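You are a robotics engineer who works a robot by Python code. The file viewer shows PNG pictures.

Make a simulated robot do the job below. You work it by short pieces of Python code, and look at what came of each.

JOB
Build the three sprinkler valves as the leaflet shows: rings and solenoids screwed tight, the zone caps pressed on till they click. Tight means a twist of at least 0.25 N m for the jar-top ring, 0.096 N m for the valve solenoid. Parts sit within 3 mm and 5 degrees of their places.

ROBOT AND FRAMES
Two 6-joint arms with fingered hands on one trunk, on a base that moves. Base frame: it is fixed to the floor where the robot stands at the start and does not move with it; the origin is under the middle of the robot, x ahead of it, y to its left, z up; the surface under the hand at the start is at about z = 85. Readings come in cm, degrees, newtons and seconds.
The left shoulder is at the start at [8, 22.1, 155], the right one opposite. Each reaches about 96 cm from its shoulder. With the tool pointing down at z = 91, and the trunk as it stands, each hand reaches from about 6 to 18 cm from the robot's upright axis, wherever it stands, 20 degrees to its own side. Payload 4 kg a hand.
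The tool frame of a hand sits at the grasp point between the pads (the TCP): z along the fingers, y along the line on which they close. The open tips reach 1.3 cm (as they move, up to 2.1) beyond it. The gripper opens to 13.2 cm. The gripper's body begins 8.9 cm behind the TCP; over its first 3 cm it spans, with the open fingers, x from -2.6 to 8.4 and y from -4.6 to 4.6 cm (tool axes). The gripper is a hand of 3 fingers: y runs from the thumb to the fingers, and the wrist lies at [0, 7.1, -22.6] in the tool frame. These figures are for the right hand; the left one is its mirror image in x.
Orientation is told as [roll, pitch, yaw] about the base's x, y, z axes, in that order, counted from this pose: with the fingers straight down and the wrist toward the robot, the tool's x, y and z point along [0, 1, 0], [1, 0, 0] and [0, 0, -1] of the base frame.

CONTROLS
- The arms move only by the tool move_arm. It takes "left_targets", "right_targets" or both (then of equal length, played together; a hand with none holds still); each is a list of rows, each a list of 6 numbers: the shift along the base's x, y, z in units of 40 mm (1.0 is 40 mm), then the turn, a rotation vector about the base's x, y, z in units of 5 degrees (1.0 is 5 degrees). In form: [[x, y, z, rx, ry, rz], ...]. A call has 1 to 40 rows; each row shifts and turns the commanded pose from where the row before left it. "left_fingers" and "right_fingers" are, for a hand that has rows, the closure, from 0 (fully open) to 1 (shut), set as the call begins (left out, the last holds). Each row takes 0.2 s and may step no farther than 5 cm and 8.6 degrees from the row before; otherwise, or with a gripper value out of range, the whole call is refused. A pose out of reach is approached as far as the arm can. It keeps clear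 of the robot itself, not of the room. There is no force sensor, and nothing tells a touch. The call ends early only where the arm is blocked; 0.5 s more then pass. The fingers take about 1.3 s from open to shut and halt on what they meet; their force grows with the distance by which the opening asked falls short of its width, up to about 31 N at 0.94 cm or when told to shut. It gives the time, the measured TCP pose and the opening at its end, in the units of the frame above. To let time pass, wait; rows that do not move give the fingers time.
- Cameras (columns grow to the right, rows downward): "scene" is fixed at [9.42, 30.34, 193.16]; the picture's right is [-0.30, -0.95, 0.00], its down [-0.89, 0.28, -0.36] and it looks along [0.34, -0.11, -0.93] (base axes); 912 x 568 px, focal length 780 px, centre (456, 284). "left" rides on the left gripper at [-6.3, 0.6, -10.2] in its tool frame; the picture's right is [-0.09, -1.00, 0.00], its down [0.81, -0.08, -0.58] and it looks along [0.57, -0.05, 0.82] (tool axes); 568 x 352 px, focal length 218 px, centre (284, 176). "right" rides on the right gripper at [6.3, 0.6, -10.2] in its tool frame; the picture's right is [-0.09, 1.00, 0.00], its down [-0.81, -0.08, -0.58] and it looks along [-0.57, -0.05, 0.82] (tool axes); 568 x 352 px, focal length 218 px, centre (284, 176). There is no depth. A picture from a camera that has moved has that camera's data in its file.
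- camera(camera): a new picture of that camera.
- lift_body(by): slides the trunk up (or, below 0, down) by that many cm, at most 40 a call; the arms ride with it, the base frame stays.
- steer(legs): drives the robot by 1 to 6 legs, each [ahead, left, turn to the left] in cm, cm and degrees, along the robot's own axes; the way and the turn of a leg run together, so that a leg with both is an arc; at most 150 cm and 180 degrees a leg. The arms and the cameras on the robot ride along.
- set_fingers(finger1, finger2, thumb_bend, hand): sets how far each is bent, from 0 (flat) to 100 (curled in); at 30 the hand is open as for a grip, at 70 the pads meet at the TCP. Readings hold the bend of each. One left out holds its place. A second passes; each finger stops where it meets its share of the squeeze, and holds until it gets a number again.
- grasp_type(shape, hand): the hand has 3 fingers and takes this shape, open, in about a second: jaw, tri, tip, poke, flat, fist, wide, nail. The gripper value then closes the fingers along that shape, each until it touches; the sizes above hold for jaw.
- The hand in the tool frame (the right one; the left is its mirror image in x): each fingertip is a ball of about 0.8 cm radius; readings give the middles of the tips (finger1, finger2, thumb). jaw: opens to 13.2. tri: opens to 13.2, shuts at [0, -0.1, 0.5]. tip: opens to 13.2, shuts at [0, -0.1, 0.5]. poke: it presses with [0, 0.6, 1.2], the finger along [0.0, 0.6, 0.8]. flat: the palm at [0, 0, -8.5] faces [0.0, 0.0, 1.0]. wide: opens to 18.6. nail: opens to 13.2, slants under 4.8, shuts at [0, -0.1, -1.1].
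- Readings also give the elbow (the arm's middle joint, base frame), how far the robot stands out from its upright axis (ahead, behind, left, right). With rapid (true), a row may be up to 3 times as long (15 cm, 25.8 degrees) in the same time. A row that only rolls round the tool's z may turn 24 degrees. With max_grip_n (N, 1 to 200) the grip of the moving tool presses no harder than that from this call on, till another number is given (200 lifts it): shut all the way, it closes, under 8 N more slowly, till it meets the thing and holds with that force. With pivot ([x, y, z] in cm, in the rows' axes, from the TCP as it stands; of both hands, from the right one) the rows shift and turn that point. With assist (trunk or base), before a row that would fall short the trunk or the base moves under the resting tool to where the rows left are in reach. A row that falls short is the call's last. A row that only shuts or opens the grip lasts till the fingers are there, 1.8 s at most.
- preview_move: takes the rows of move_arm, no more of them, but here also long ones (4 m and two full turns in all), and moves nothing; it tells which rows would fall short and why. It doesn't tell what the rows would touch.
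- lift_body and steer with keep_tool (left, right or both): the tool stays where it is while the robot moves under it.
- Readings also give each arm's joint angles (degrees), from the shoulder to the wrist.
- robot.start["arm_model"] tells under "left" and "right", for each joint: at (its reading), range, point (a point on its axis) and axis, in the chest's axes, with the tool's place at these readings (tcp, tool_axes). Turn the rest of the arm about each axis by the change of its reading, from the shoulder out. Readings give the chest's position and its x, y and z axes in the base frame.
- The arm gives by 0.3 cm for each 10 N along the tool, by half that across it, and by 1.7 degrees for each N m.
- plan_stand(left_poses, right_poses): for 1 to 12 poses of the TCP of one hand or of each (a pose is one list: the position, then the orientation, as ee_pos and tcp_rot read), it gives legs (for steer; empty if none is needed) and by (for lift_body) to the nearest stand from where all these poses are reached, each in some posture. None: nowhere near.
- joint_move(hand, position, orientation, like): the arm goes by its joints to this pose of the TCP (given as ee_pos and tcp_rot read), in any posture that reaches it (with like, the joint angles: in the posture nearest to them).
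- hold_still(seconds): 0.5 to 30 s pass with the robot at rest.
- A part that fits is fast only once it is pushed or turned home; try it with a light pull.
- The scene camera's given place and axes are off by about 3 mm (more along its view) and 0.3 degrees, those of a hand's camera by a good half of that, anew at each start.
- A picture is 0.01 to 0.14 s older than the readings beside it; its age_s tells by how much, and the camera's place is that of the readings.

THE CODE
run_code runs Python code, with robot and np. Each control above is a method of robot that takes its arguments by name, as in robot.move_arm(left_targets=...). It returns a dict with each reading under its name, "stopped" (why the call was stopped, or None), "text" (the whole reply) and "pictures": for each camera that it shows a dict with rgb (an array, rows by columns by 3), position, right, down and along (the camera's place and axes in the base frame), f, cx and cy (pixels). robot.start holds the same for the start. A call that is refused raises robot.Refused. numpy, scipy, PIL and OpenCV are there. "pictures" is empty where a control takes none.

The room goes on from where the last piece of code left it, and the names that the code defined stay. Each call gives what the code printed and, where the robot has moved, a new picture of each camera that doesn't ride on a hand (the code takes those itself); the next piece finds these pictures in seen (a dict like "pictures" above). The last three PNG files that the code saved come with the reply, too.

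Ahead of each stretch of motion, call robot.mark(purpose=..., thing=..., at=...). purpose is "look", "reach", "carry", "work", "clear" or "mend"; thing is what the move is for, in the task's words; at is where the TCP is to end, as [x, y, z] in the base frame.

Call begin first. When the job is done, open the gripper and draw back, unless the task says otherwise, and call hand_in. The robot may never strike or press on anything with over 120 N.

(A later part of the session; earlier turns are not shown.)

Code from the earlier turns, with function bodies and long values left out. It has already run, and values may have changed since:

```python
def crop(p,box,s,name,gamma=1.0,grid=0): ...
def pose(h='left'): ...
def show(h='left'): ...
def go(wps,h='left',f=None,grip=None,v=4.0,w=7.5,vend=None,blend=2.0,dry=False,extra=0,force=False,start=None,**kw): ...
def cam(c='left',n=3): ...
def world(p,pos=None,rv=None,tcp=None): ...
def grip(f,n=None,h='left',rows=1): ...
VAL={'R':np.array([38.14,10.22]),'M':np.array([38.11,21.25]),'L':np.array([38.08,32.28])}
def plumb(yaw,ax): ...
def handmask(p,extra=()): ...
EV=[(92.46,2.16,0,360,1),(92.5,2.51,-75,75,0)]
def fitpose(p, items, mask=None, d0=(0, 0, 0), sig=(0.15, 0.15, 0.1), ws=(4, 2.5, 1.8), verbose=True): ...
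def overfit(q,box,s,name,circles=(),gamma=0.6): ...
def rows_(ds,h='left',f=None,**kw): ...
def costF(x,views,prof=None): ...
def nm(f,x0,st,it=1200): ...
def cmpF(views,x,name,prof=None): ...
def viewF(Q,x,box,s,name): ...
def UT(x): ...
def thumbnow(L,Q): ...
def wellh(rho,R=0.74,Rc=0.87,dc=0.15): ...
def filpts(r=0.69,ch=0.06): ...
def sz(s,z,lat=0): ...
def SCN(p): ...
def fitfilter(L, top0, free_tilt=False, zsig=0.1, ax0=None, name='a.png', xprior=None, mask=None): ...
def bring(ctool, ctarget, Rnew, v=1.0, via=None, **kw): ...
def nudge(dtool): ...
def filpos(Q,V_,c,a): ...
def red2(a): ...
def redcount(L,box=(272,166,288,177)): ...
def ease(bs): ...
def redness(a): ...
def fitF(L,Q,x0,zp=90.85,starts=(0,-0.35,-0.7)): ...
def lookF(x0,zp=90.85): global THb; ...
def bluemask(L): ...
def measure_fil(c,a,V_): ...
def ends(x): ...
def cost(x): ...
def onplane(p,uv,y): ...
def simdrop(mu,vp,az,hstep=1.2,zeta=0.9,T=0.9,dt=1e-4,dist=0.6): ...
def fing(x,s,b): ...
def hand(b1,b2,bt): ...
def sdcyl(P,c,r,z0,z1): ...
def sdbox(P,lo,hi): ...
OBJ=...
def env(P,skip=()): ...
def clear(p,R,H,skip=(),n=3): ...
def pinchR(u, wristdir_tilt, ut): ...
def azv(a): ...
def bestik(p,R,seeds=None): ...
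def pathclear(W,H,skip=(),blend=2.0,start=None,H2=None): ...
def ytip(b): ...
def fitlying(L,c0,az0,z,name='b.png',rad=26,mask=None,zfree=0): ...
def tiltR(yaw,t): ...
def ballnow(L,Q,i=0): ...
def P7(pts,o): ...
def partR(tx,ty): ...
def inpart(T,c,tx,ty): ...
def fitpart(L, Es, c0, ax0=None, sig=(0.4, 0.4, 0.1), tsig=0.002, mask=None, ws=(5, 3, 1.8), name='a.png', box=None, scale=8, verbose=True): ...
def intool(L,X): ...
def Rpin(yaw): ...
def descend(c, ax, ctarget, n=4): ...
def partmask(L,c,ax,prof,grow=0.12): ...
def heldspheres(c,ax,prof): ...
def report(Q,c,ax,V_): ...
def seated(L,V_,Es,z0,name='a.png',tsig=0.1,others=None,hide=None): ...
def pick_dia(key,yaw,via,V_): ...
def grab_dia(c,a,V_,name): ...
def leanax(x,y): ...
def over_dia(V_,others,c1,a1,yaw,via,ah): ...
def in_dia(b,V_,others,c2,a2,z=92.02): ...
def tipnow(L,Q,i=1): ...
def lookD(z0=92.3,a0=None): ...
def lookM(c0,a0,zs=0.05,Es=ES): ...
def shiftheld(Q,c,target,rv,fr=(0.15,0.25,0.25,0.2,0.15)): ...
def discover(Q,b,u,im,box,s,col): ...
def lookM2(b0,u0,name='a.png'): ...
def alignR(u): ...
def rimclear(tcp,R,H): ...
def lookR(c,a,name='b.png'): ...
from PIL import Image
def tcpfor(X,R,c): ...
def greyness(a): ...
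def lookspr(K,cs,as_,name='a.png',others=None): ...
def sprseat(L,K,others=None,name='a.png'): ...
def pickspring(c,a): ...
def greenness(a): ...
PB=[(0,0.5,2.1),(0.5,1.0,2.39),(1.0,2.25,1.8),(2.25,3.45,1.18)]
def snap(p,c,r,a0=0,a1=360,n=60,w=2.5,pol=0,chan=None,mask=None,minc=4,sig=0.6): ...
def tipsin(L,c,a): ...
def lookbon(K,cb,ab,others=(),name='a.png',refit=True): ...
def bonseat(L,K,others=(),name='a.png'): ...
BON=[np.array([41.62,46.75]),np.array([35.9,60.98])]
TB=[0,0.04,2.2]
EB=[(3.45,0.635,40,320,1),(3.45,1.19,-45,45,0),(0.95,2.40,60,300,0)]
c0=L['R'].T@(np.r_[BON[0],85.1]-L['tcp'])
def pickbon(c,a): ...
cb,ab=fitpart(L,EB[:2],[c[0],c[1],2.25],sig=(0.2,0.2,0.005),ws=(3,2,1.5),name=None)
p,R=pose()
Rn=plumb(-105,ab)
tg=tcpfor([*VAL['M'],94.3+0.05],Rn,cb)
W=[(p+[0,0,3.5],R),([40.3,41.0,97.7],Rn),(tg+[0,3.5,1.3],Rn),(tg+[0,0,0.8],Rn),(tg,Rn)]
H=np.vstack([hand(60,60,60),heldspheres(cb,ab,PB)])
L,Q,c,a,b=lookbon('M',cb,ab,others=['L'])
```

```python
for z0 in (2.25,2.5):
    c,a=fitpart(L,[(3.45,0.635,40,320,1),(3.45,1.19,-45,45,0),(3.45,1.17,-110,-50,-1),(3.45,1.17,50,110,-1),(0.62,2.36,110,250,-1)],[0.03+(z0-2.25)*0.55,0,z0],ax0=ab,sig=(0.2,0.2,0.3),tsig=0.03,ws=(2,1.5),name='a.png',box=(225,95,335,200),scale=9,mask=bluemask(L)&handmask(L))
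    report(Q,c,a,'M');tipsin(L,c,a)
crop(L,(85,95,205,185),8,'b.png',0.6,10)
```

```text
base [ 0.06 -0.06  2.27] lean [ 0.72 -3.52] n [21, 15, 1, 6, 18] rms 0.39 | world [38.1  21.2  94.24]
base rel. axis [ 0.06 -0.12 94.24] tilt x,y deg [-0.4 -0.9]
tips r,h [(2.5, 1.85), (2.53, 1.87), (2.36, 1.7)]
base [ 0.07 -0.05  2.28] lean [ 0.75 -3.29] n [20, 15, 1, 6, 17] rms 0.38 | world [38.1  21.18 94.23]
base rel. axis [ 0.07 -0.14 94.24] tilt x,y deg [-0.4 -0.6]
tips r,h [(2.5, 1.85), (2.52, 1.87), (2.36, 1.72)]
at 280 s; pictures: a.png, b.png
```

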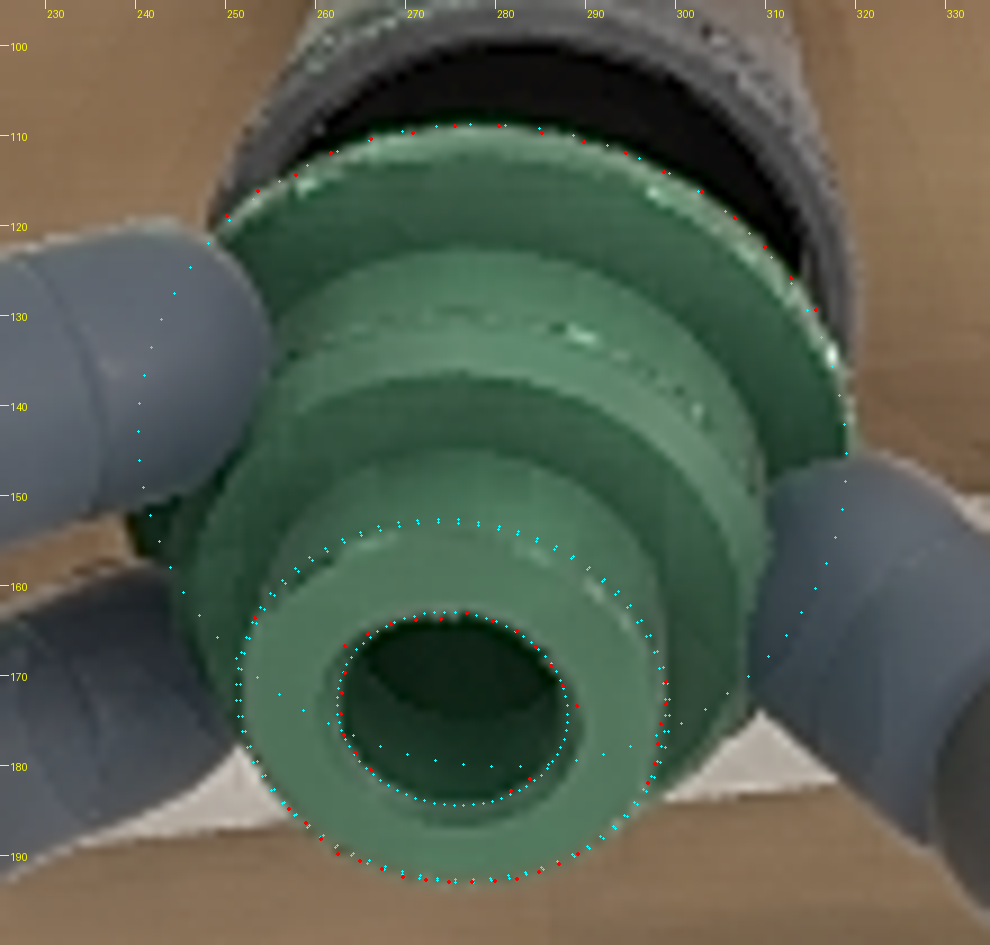

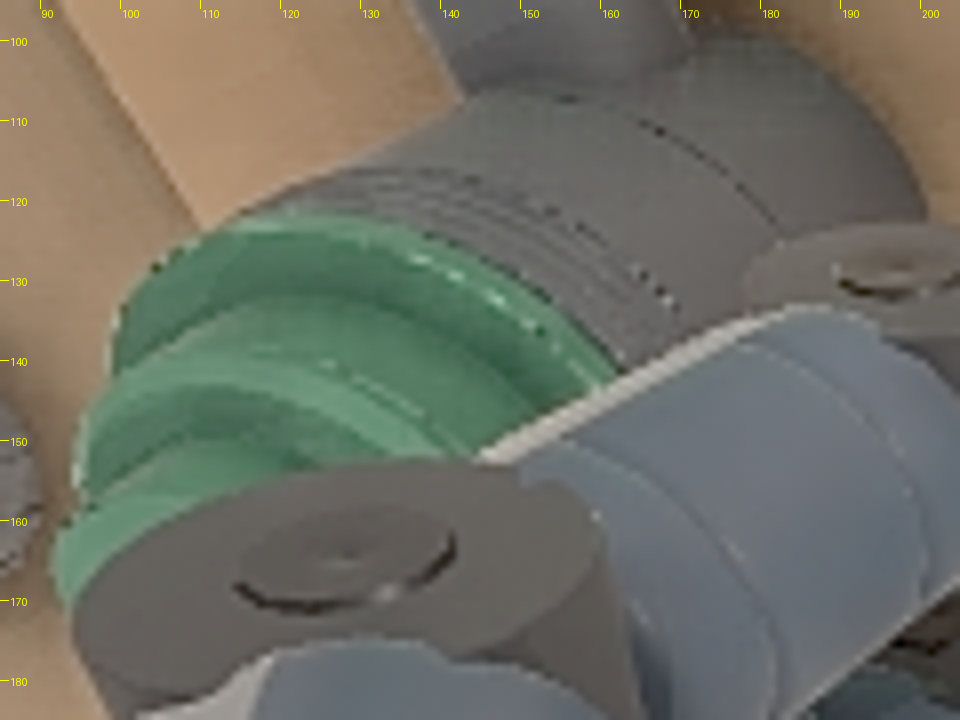

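```python
cb=np.array([0.05,-0.03,2.28]);ab=np.array([0.01,-0.05,1]);ab/=np.linalg.norm(ab)
b=report(Q,cb,ab,'M')
d=np.array([0,0,92.8])-b
rows_([d*[0.6,0.6,0.32],d*[0.4,0.4,0.36],d*[0,0,0.22],d*[0,0,0.1]]);show()
def lookbon2(K,cb,ab,others=(),name='a.png'):
    L=cam(n=8);m=handmask(L)
    Q=fitpose(L,[(VAL[k],EV) for k in others],m) if others else None
    d0=(Q['tcp']-L['tcp']) if others else (0,0,0)
    Q=fitpose(L,[(VAL[K],[(92.46,2.16,145,225,1),(92.5,2.35,120,250,1)])]+[(VAL[k],EV) for k in others],m,d0=d0,sig=(0.15,0.15,0.06),ws=(1.8,1.4,1.2))
    c,a=fitpart(L,EB[:2],cb,ax0=ab,sig=(0.2,0.2,0.02),tsig=0.002,ws=(3,2,1.5),name=None);b=report(Q,c,a,K)
    overfit(Q,(230,85,335,200),9,name,circles=[(np.r_[VAL[K],92.46],2.16),(np.r_[VAL[K],92.5],2.35),(np.r_[VAL[K],92.3],2.51)],gamma=0.55)
    return L,Q,c,a,b
L,Q,c,a,b=lookbon2('M',cb,ab,['L'])
```

```text
base rel. axis [ 0.05 -0.15 94.24] tilt x,y deg [-0.1 -0.3]
t 281.3 stop None pos [38.21, 21.37, 95.29] rot [-0.6, -2.5, -104.9] w 2.92 
  tips [[-1.14, 2.25, 0.58], [1.17, 2.31, 0.53], [0.12, -2.31, 0.43]] bend [62.0, 61.0, 61.0] 
  q [-13.1, -13.5, 0.0, 105.4, -37.6, -90.7, -92.8] chest [0.48, -0.07, 158.32]
offset [-0.03  0.05 -0.07] rot [0.   0.06 0.01] n [57, 25] rms px 0.25
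offset [ 0.03  0.   -0.04] rot [-0.08  0.06  0.47] n [10, 14, 55, 22] rms px 0.27
base [ 0.05 -0.03  2.28] lean [ 0.57 -2.86] n [22, 14] rms 0.36 | world [38.22 21.29 93.01]
base rel. axis [ 0.14  0.08 92.97] tilt x,y deg [ 0.  -0.3]
at 281 s; pictures: scene, a.png
```

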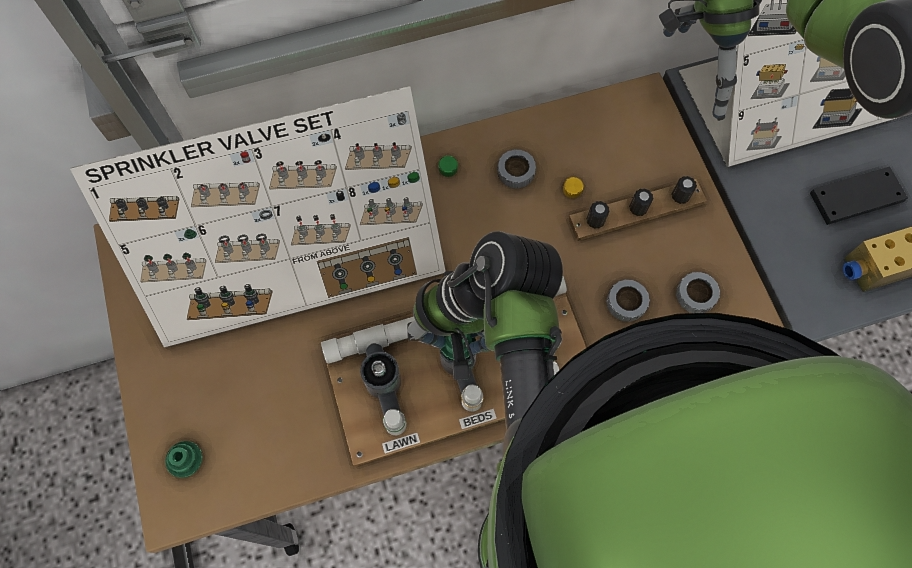

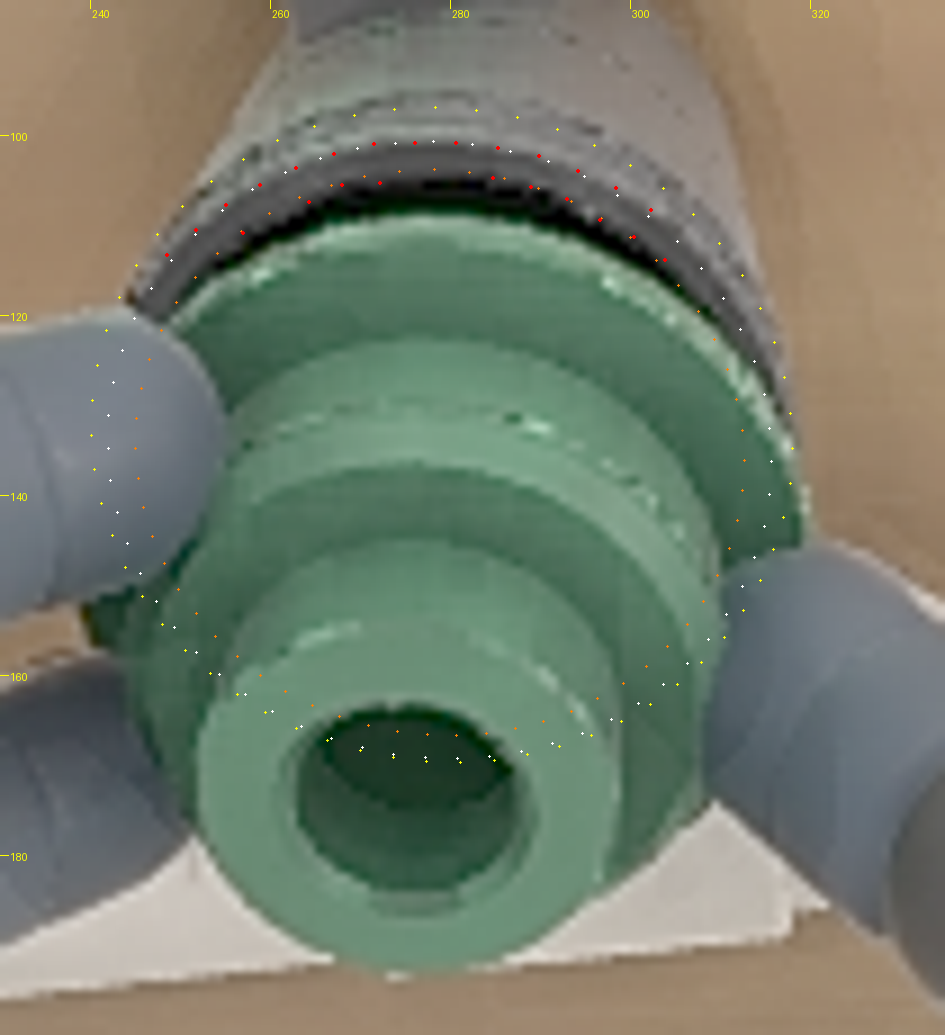

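```python
def bonin(K,b,others):
    d=np.array([0,0,92.68])-b
    rows_([d*[0.6,0.6,0.5],d*[0.4,0.4,0.5]]);show()
    L,Q,c,a,b=lookbon2(K,cb,ab,others,'b.png')
    if np.hypot(b[0],b[1])<0.085:
        d=np.array([0,0,92.12])-b
        rows_([d*[0.6,0.6,0.2],d*[0,0,0.3],d*[0,0,0.3],d*[0,0,0.2]]);show()
        L,Q,c,a,b=lookbon2(K,cb,ab,others)
    return L,Q,c,a,b
L,Q,c,a,b=bonin('M',b,['L'])
```

```text
t 282.0 stop None pos [38.0, 21.34, 95.24] rot [-0.6, -2.5, -104.9] w 2.92 
  tips [[-1.14, 2.25, 0.58], [1.17, 2.31, 0.53], [0.12, -2.31, 0.43]] bend [62.0, 61.0, 61.0] 
  q [-13.3, -13.7, 0.0, 105.2, -37.6, -90.5, -92.4] chest [0.48, -0.07, 158.32]
offset [-0.    0.04 -0.24] rot [-0.01  0.05  0.  ] n [57, 24] rms px 0.25
offset [-0.03  0.06 -0.25] rot [-0.01  0.06 -0.15] n [4, 3, 55, 24] rms px 0.24
base [ 0.06 -0.03  2.28] lean [ 0.58 -2.86] n [21, 15] rms 0.35 | world [38.01 21.27 92.96]
base rel. axis [-0.14  0.05 92.71] tilt x,y deg [-0.  -0.3]
at 282 s; pictures: scene, b.png
```

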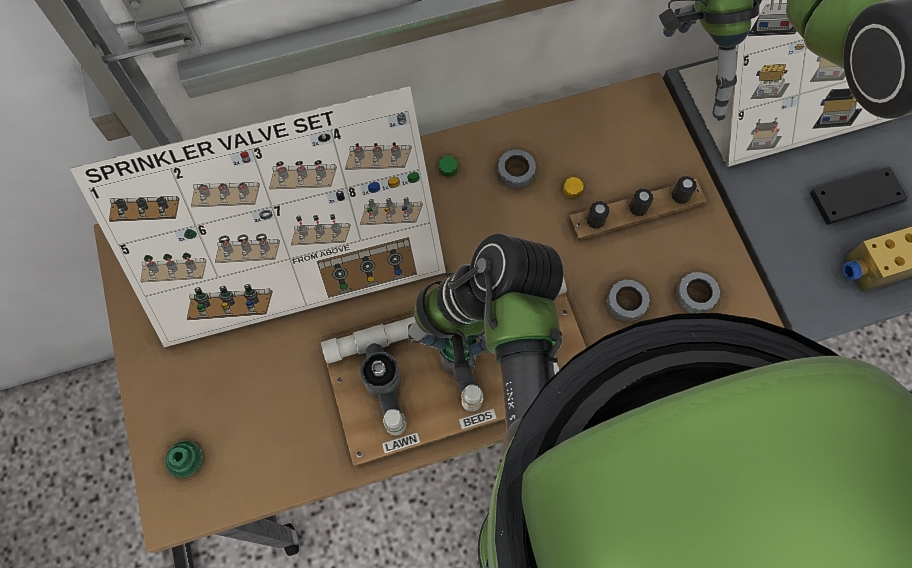

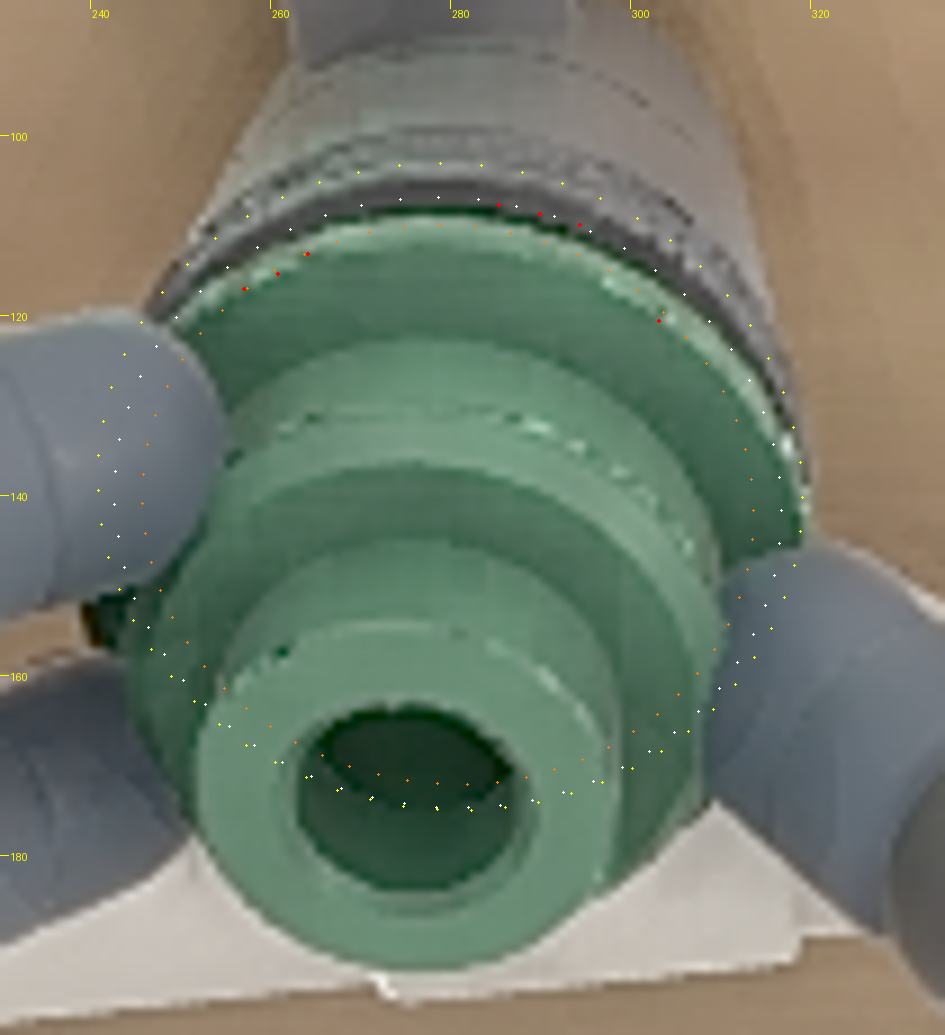

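```python
def rimfit(L,K,others,cb,ab,name='a.png'):
    m=handmask(L)
    Q=fitpose(L,[(VAL[k],EV) for k in others],m,verbose=False) if others else None
    d0=(Q['tcp']-L['tcp']) if others else (0,0,0)
    Q=fitpose(L,[(VAL[K],[(92.5,2.35,120,250,1)])]+[(VAL[k],EV) for k in others],m|partmask(L,cb,ab,[(0.6,1.0,2.2)],grow=0.0),d0=d0,sig=(0.15,0.15,0.06),ws=(3.2,2,1.2))
    b=report(Q,cb,ab,K)
    overfit(Q,(230,85,335,200),9,name,circles=[(np.r_[VAL[K],92.46],2.16),(np.r_[VAL[K],92.5],2.35),(np.r_[VAL[K],92.3],2.51)],gamma=0.55)
    return Q,b
Q,b=rimfit(L,'M',['L'],c,a)
```

```text
offset [ 0.07 -0.01 -0.18] rot [-0.17  0.08  0.53] n [17, 55, 25] rms px 0.26
base rel. axis [-0.03  0.02 92.78] tilt x,y deg [ 0.  -0.2]
at 282 s; pictures: a.png
```

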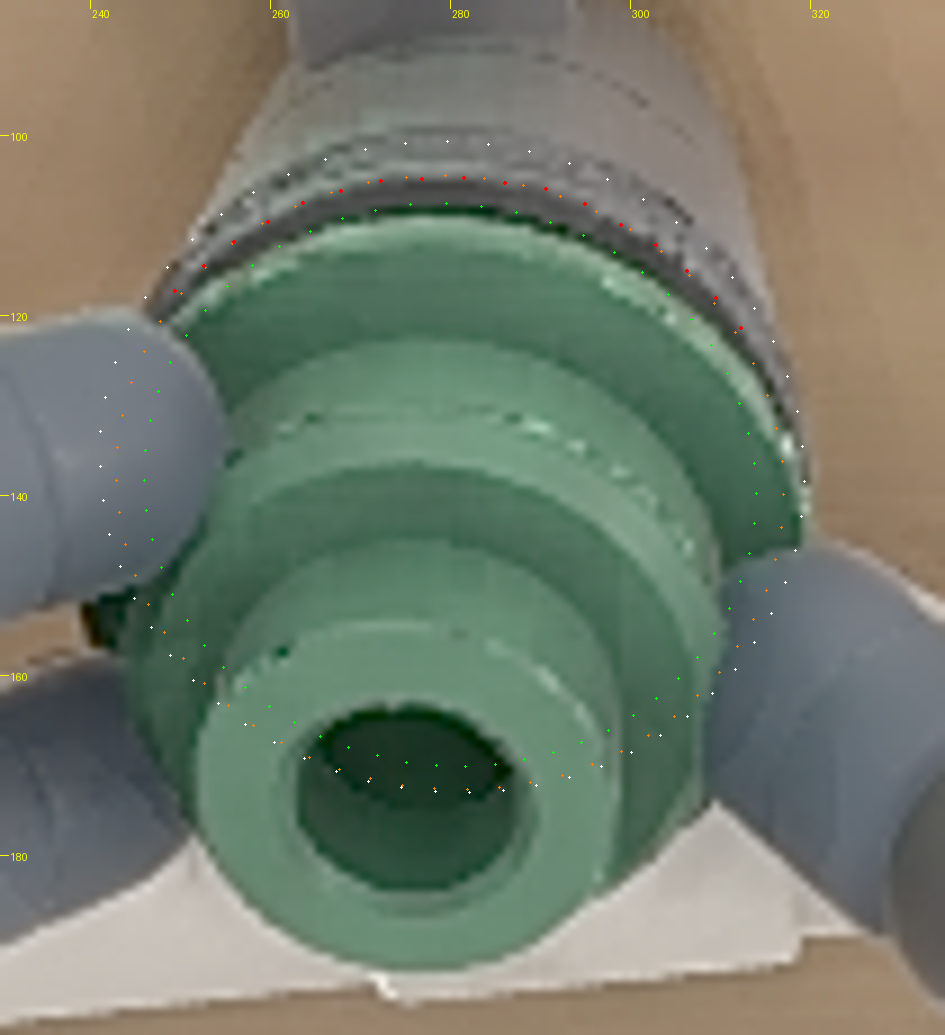

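```python
rows_([(0.02,-0.01,-0.12),(0,0,-0.18),(0,0,-0.18),(0,0,-0.14)]);show()
L=cam(n=8)
c,a=fitpart(L,EB[:2],cb,ax0=ab,sig=(0.2,0.2,0.02),tsig=0.002,ws=(3,2,1.5),name=None)
Q,b=rimfit(L,'M',['L'],c,a)
```

```text
t 283.2 stop None pos [38.0, 21.27, 94.29] rot [-0.5, -2.5, -104.9] w 2.92 
  tips [[-1.14, 2.25, 0.58], [1.17, 2.31, 0.53], [0.12, -2.31, 0.43]] bend [62.0, 61.0, 61.0] 
  q [-13.4, -13.5, 0.0, 103.9, -37.6, -89.6, -91.6] chest [0.48, -0.06, 158.32]
base [ 0.06 -0.03  2.28] lean [ 0.58 -2.86] n [20, 15] rms 0.27 | world [38.02 21.2  92.01]
offset [ 0.02  0.08 -0.01] rot [ 0.01  0.04 -0.08] n [3, 52, 21] rms px 0.26
base rel. axis [-0.08  0.02 92.  ] tilt x,y deg [-0.1 -0.3]
at 283 s; pictures: scene, a.png
```

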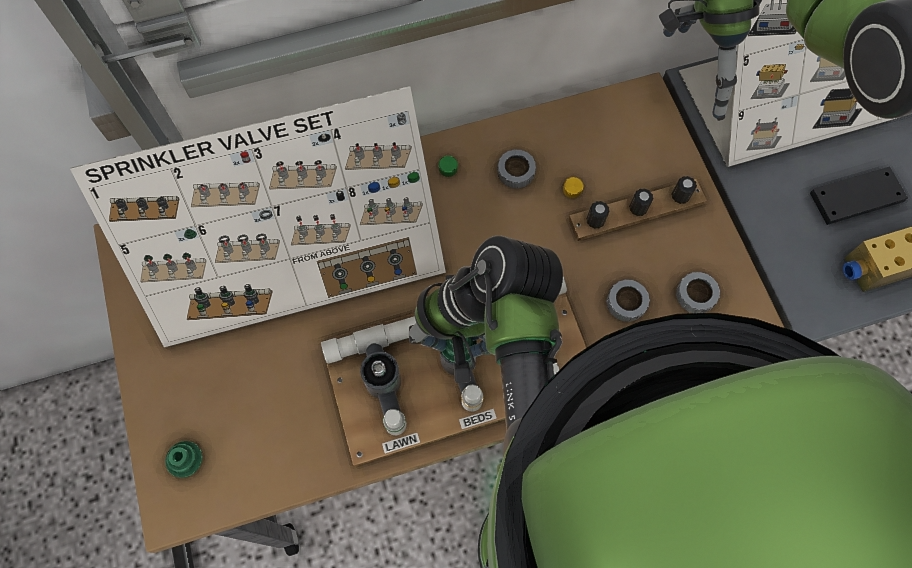

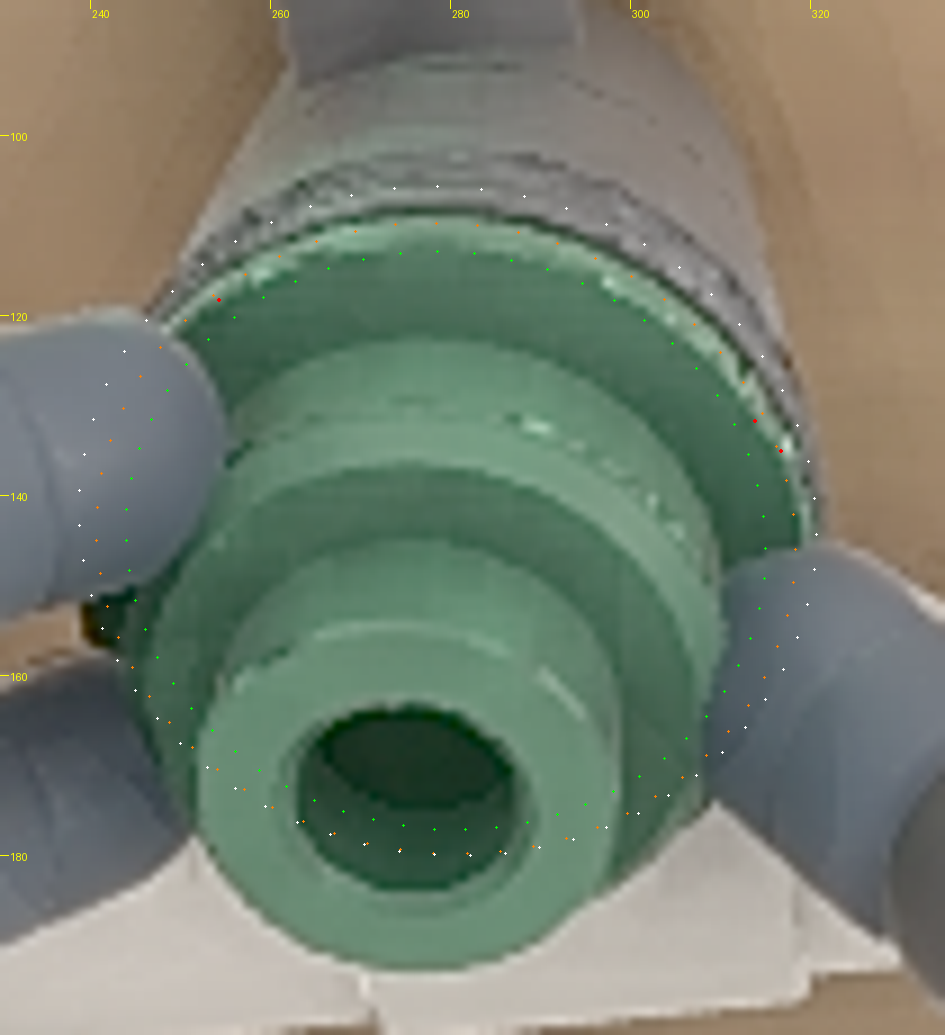

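```python
robot.mark(purpose="clear",thing="second bonnet",at=[38.0,21.3,98.1])
rows_([(0,0,-0.03),(0,0,0),(0,0,0),(0,0,0.3),(0,0,1.0),(0,0,1.2),(0,0,0.9),(0,0,0.4)],f=0.635);show()
L=cam(n=8)
def bonseat(L,K,others=(),name='a.png'):
    if others:Q=fitpose(L,[(VAL[k],EV) for k in others],handmask(L))
    else:Q=dict(world(L),tcp=L['tcp'],R=L['R'])
    c0=Q['R'].T@(np.r_[VAL[K],92.0]-Q['tcp'])
    c,a=fitpart(L,EB,c0,ax0=Q['R'].T@[0,0,-1.],tsig=0.03,sig=(0.1,0.1,0.2),ws=(3,2,1.5),name=name);report(Q,c,a,K);return Q
Q=bonseat(L,'M',['L'])
OBJ['vM']=(OBJ['vM'][0],[(2.6,93.0),(1.8,94.3),(1.2,95.5)])
Image.fromarray(np.clip(L['rgb'],0,255).astype(np.uint8)).resize((1136,704)).save('b.png')
```

```text
t 286.1 stop None pos [38.0, 21.3, 98.21] rot [-0.5, -2.5, -104.9] w 4.86 
  tips [[-1.26, 3.25, 0.47], [1.17, 3.23, 0.46], [0.01, -3.4, 0.37]] bend [55.0, 55.0, 55.0] 
  q [-13.3, -13.9, 0.0, 110.5, -37.7, -94.5, -95.5] chest [0.48, -0.07, 158.32]
offset [ 0.02  0.08 -0.13] rot [-0.02  0.05  0.  ] n [50, 20] rms px 0.24
base [ 0.21 -0.16  6.06] lean [ 3.4  -2.44] n [22, 14, 37] rms 0.42 | world [38.13 21.16 92.15]
base rel. axis [ 0.03 -0.01 92.02] tilt x,y deg [-2.7  0.8]
at 286 s; pictures: scene, a.png, b.png
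```

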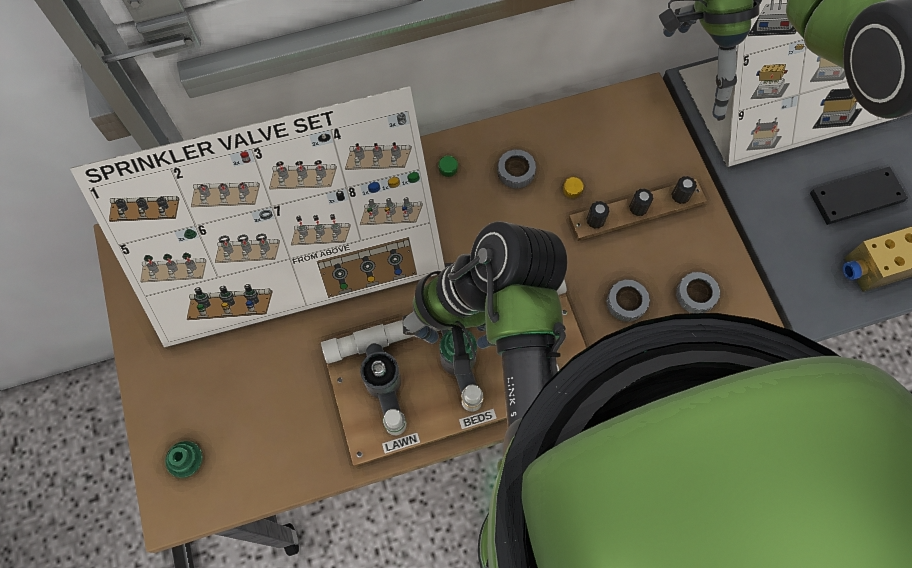

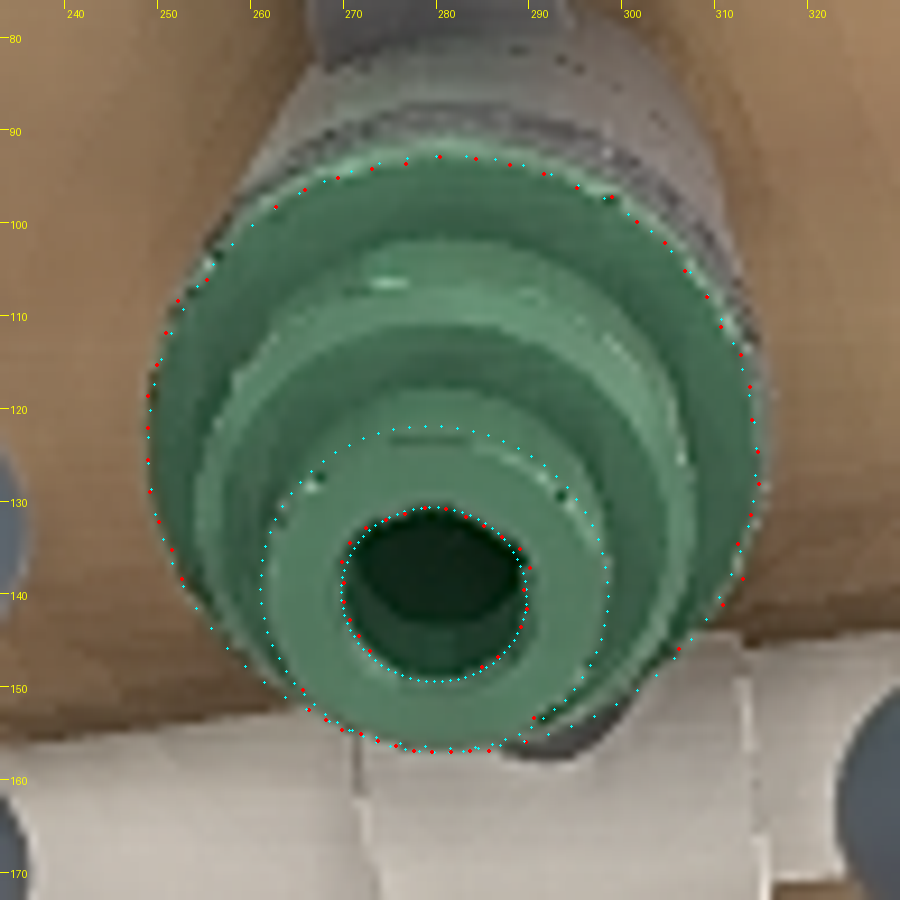

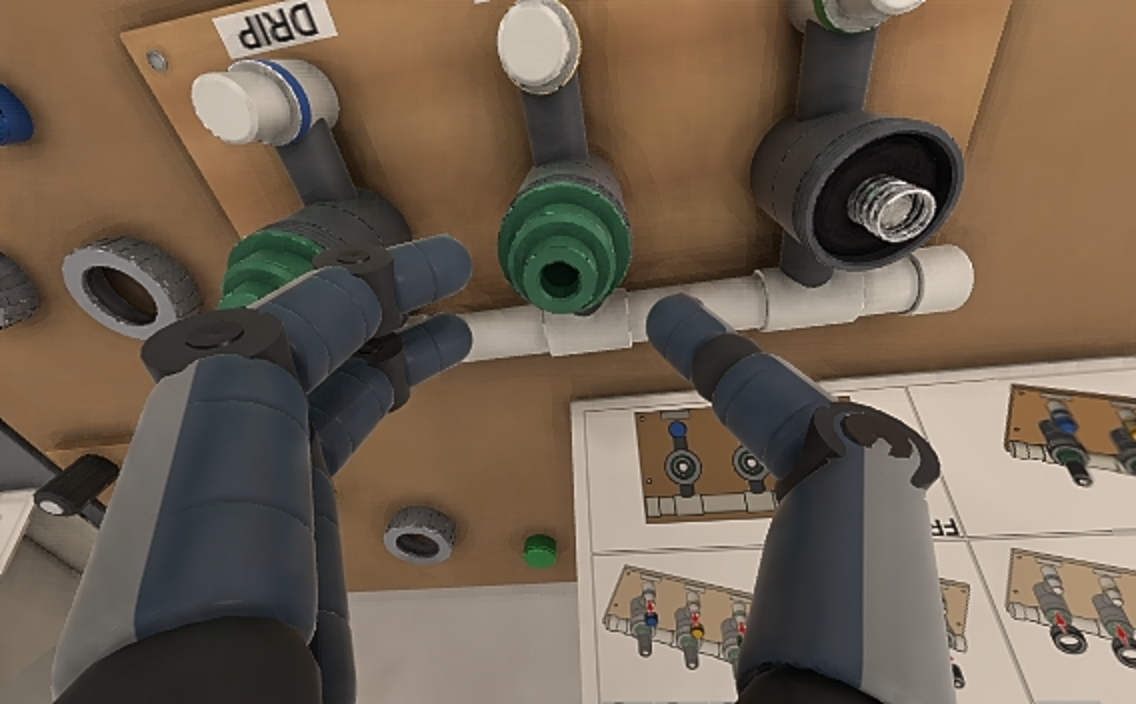

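```python
R=tiltR(-105,2.2);TB=[0,0.04,2.2]
tg=tcpfor([*BON[1],85.1],R,TB)
W=[([37.6,30,98.2],R),([36.2,56.5,94],R),(tg+[0,0,3.3],R)]
pathclear(W,hand(56,56,56),blend=3)
robot.mark(purpose="reach",thing="third bonnet",at=[float(x) for x in tg])
go(W,blend=3,vend=1.0);show()
L=cam(n=8)
c0=L['R'].T@(np.r_[BON[1],85.1]-L['tcp']);print(c0)
c,a=fitpart(L,EB,c0,sig=(0.3,0.3,0.05),ws=(4,2.5,1.5),name='a.png')
```

```text
closest ((1.19, 'vM', 29), array([37.9, 24.1, 98.2]))
t 289.2 stop None pos [36.09, 61.09, 90.43] rot [0.1, -2.1, -105.0] w 4.86 
  tips [[-1.26, 3.25, 0.47], [1.17, 3.23, 0.46], [0.01, -3.4, 0.37]] bend [55.0, 55.0, 55.0] 
  q [51.7, 7.3, 0.0, 75.4, -18.7, -48.7, -148.5] chest [0.41, 0.11, 158.32]
[-0.16 -0.04  5.33]
base [-0.15 -0.04  5.45] lean [-0.06 -2.11] n [21, 15, 34] rms 0.43 | world [35.91 60.97 84.98]
at 289 s; pictures: scene, a.png
```

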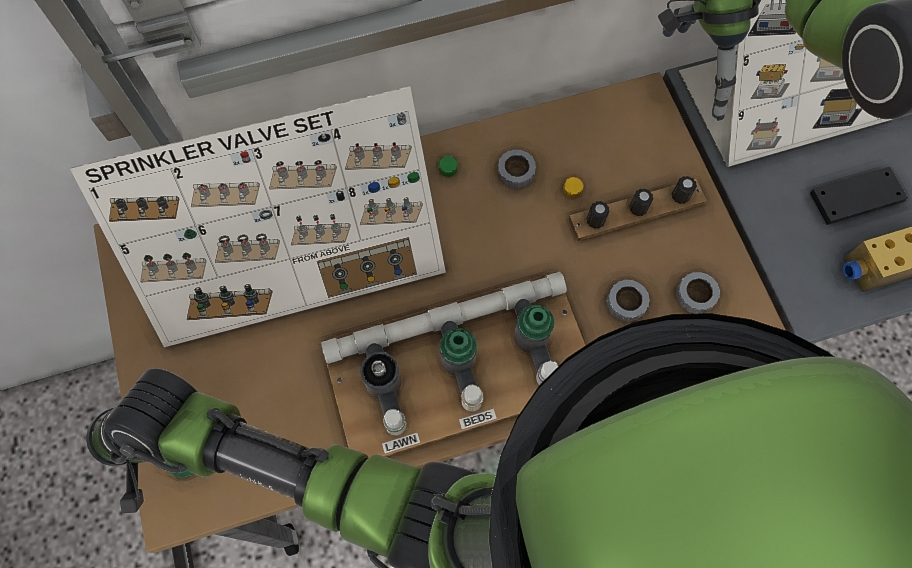

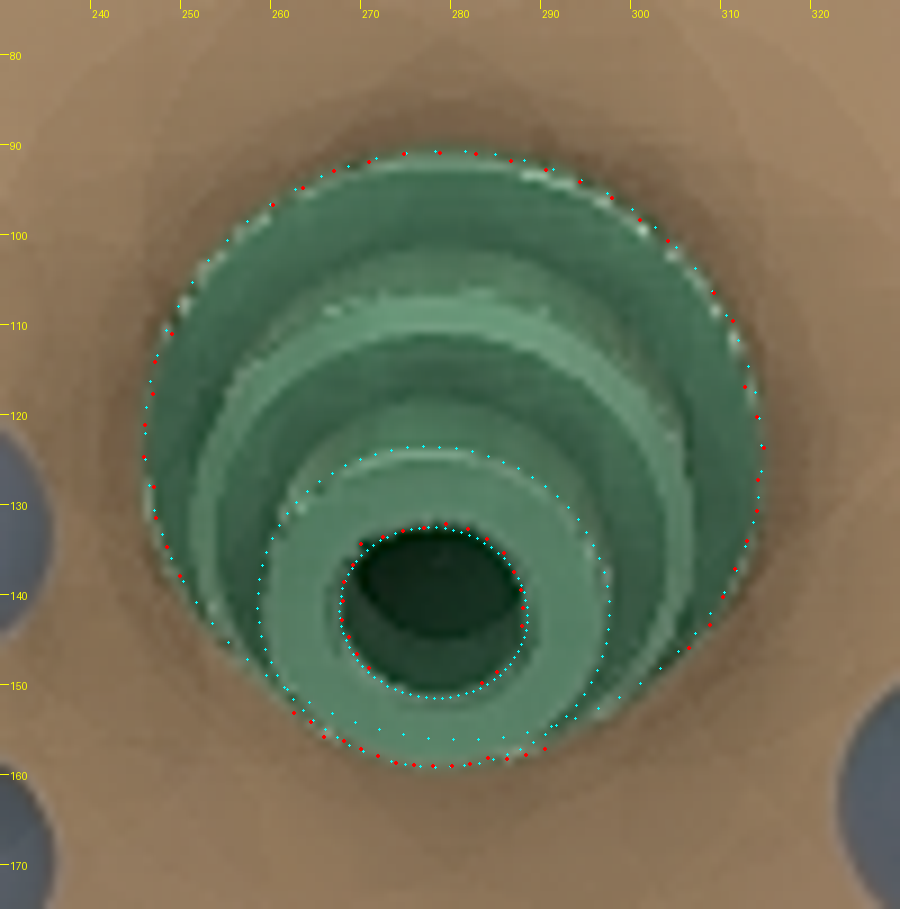

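```python
L,c,a=pickbon(c,a)
```

```text
t 290.5 stop None pos [35.78, 61.26, 87.23] rot [0.1, -2.0, -104.8] w 4.86 
  tips [[-1.26, 3.25, 0.47], [1.17, 3.23, 0.46], [0.01, -3.4, 0.37]] bend [55.0, 55.0, 55.0] 
  q [51.9, 8.8, 0.0, 67.9, -20.7, -42.8, -145.8] chest [0.4, 0.08, 158.32]
base [0.09 0.06 2.28] lean [-0.02 -2.  ] n [17, 15, 33] rms 0.53 | world [35.83 61.1  84.96]
t 291.6 stop None pos [35.76, 61.24, 87.2] rot [0.0, -2.1, -104.9] w 3.35 
  tips [[-1.2, 2.44, 0.47], [1.28, 2.48, 0.49], [-0.02, -2.26, 0.31]] bend [60.0, 59.0, 60.0] 
  q [51.9, 8.8, 0.0, 67.9, -20.7, -42.8, -145.8] chest [0.41, 0.09, 158.32]
base [0.12 0.05 2.28] lean [ 0.04 -2.1 ] n [21, 15] rms 0.6 | world [35.84 61.08 84.93]
tips r,h [(2.67, 1.89), (2.63, 1.87), (2.38, 1.88)]
at 292 s; pictures: scene, b.png, a.png
```

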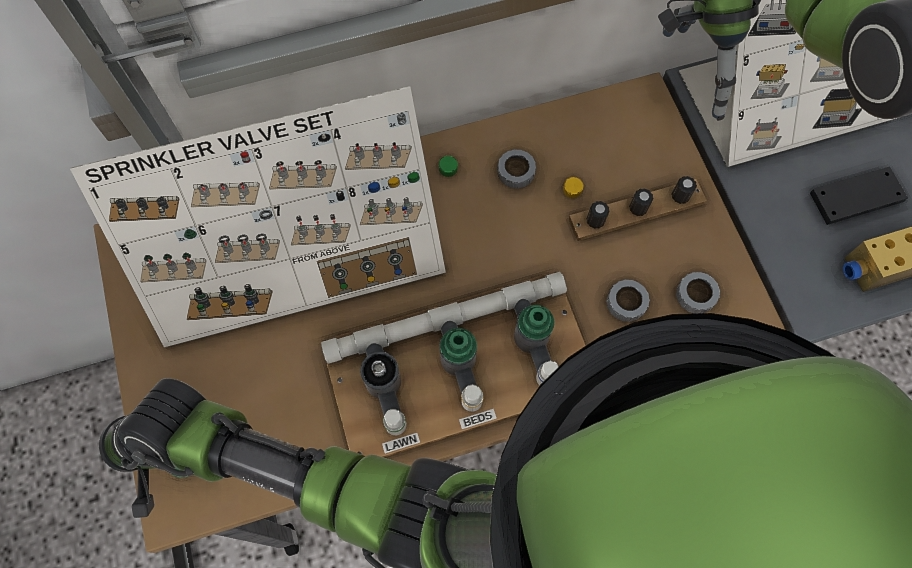

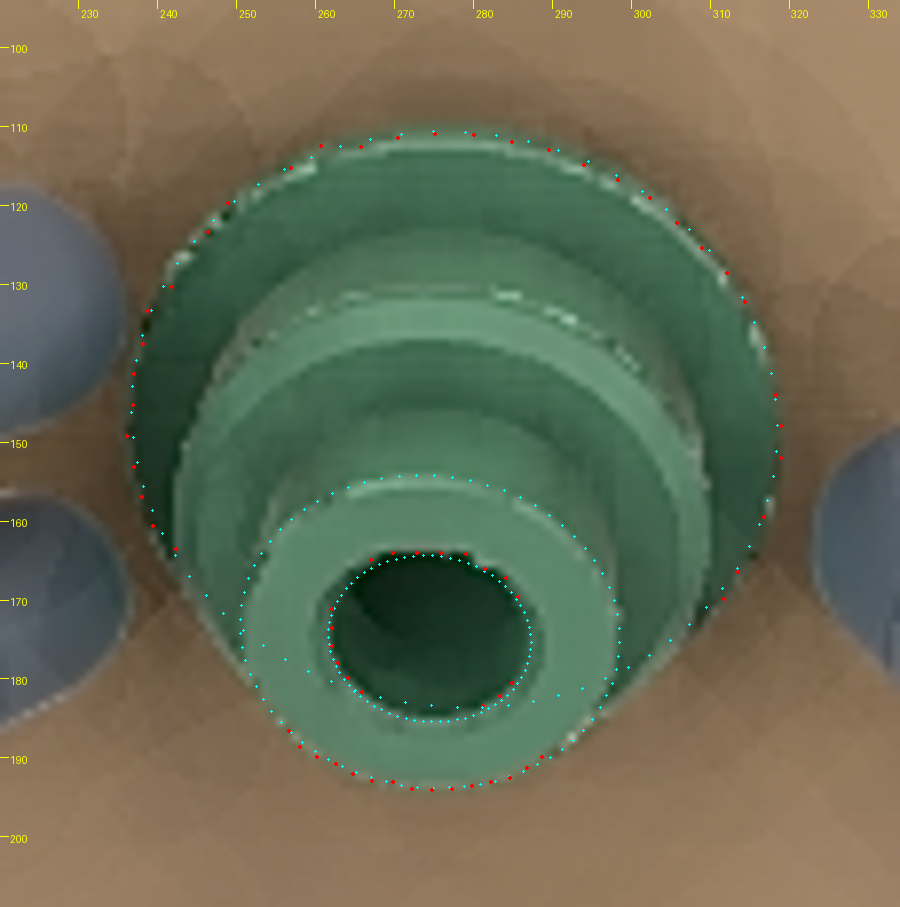

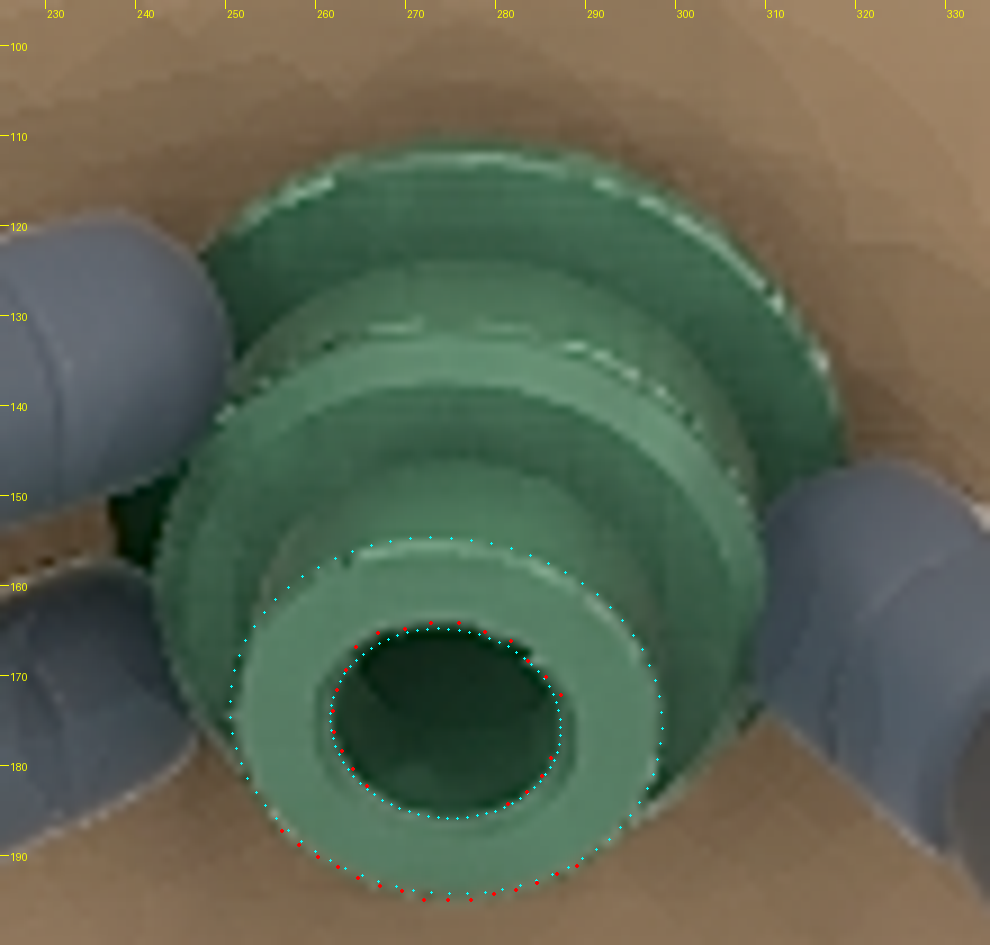

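```python
cb,ab=fitpart(L,EB[:2],[c[0],c[1],2.21],sig=(0.2,0.2,0.005),ws=(3,2,1.5),name=None)
OBJ.pop('bon2')
p,R=pose();Rn=plumb(-105,ab)
tg=tcpfor([*(np.array(VAL['L'])-[0.05,0]),93.2+0.1],Rn,cb);print(tg)
robot.mark(purpose="carry",thing="third bonnet onto the left valve",at=[float(x) for x in tg-[0,0,1.2]])
W=[(p+[0,0,3.5],R),([37.6,40.0,97.5],Rn),(tg+[0,1.5,2.4],Rn),(tg+[0,0,1.9],Rn),(tg,Rn)]
H=np.vstack([hand(60,60,60),heldspheres(cb,ab,PB)])
pathclear(W[:4],H,skip=('table',),blend=1.0)
go(W,v=3.2,vend=0.5,blend=1.0);show()
L=cam(n=8)
c,a=fitpart(L,[(3.45,0.635,40,320,1),(3.45,1.19,-45,45,0),(3.45,1.17,50,110,-1),(0.62,2.36,110,250,-1)],cb,ax0=ab,sig=(0.2,0.2,0.05),tsig=0.02,ws=(2.5,1.5),name=None,mask=bluemask(L)&handmask(L))
Q=fitpose(L,[(VAL['L'],[(92.46,2.16,130,230,1),(92.5,2.35,120,250,1)])],handmask(L)|partmask(L,c,a,[(0.6,1.0,2.3)],grow=0.0),sig=(0.15,0.15,0.05),ws=(3,2,1.3))
b=report(Q,c,a,'L')
overfit(Q,(230,85,335,200),9,'a.png',circles=[(np.r_[VAL['L'],92.46],2.16),(np.r_[VAL['L'],92.5],2.35),(np.r_[VAL['L'],92.3],2.51)],gamma=0.55)
crop(L,(60,90,220,190),6,'b.png',0.6,10)
```

```text
base [0.07 0.05 2.21] lean [ 0.03 -2.1 ] n [21, 15] rms 0.5 | world [35.79 61.1  84.99]
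[38.   32.42 95.51]
closest ((1.38, 'vL', 78), array([38. , 33.3, 97.7]))
t 295.0 stop None pos [38.06, 32.15, 95.57] rot [0.3, -2.1, -105.0] w 3.29 
  tips [[-1.2, 2.44, 0.47], [1.28, 2.48, 0.49], [-0.02, -2.26, 0.31]] bend [60.0, 59.0, 60.0] 
  q [8.2, -15.0, 0.0, 107.0, -35.4, -77.3, -109.6] chest [0.39, -0.06, 158.38]
base [ 0.16 -0.01  2.21] lean [ 1.77 -3.35] n [22, 15, 6, 19] rms 0.36 | world [38.21 32.04 93.36]
offset [-0.02  0.08 -0.02] rot [0.02 0.02 0.01] n [15, 19] rms px 0.37
base rel. axis [ 0.1  -0.16 93.34] tilt x,y deg [-2.3 -0.7]
at 295 s; pictures: scene, a.png, b.png
```

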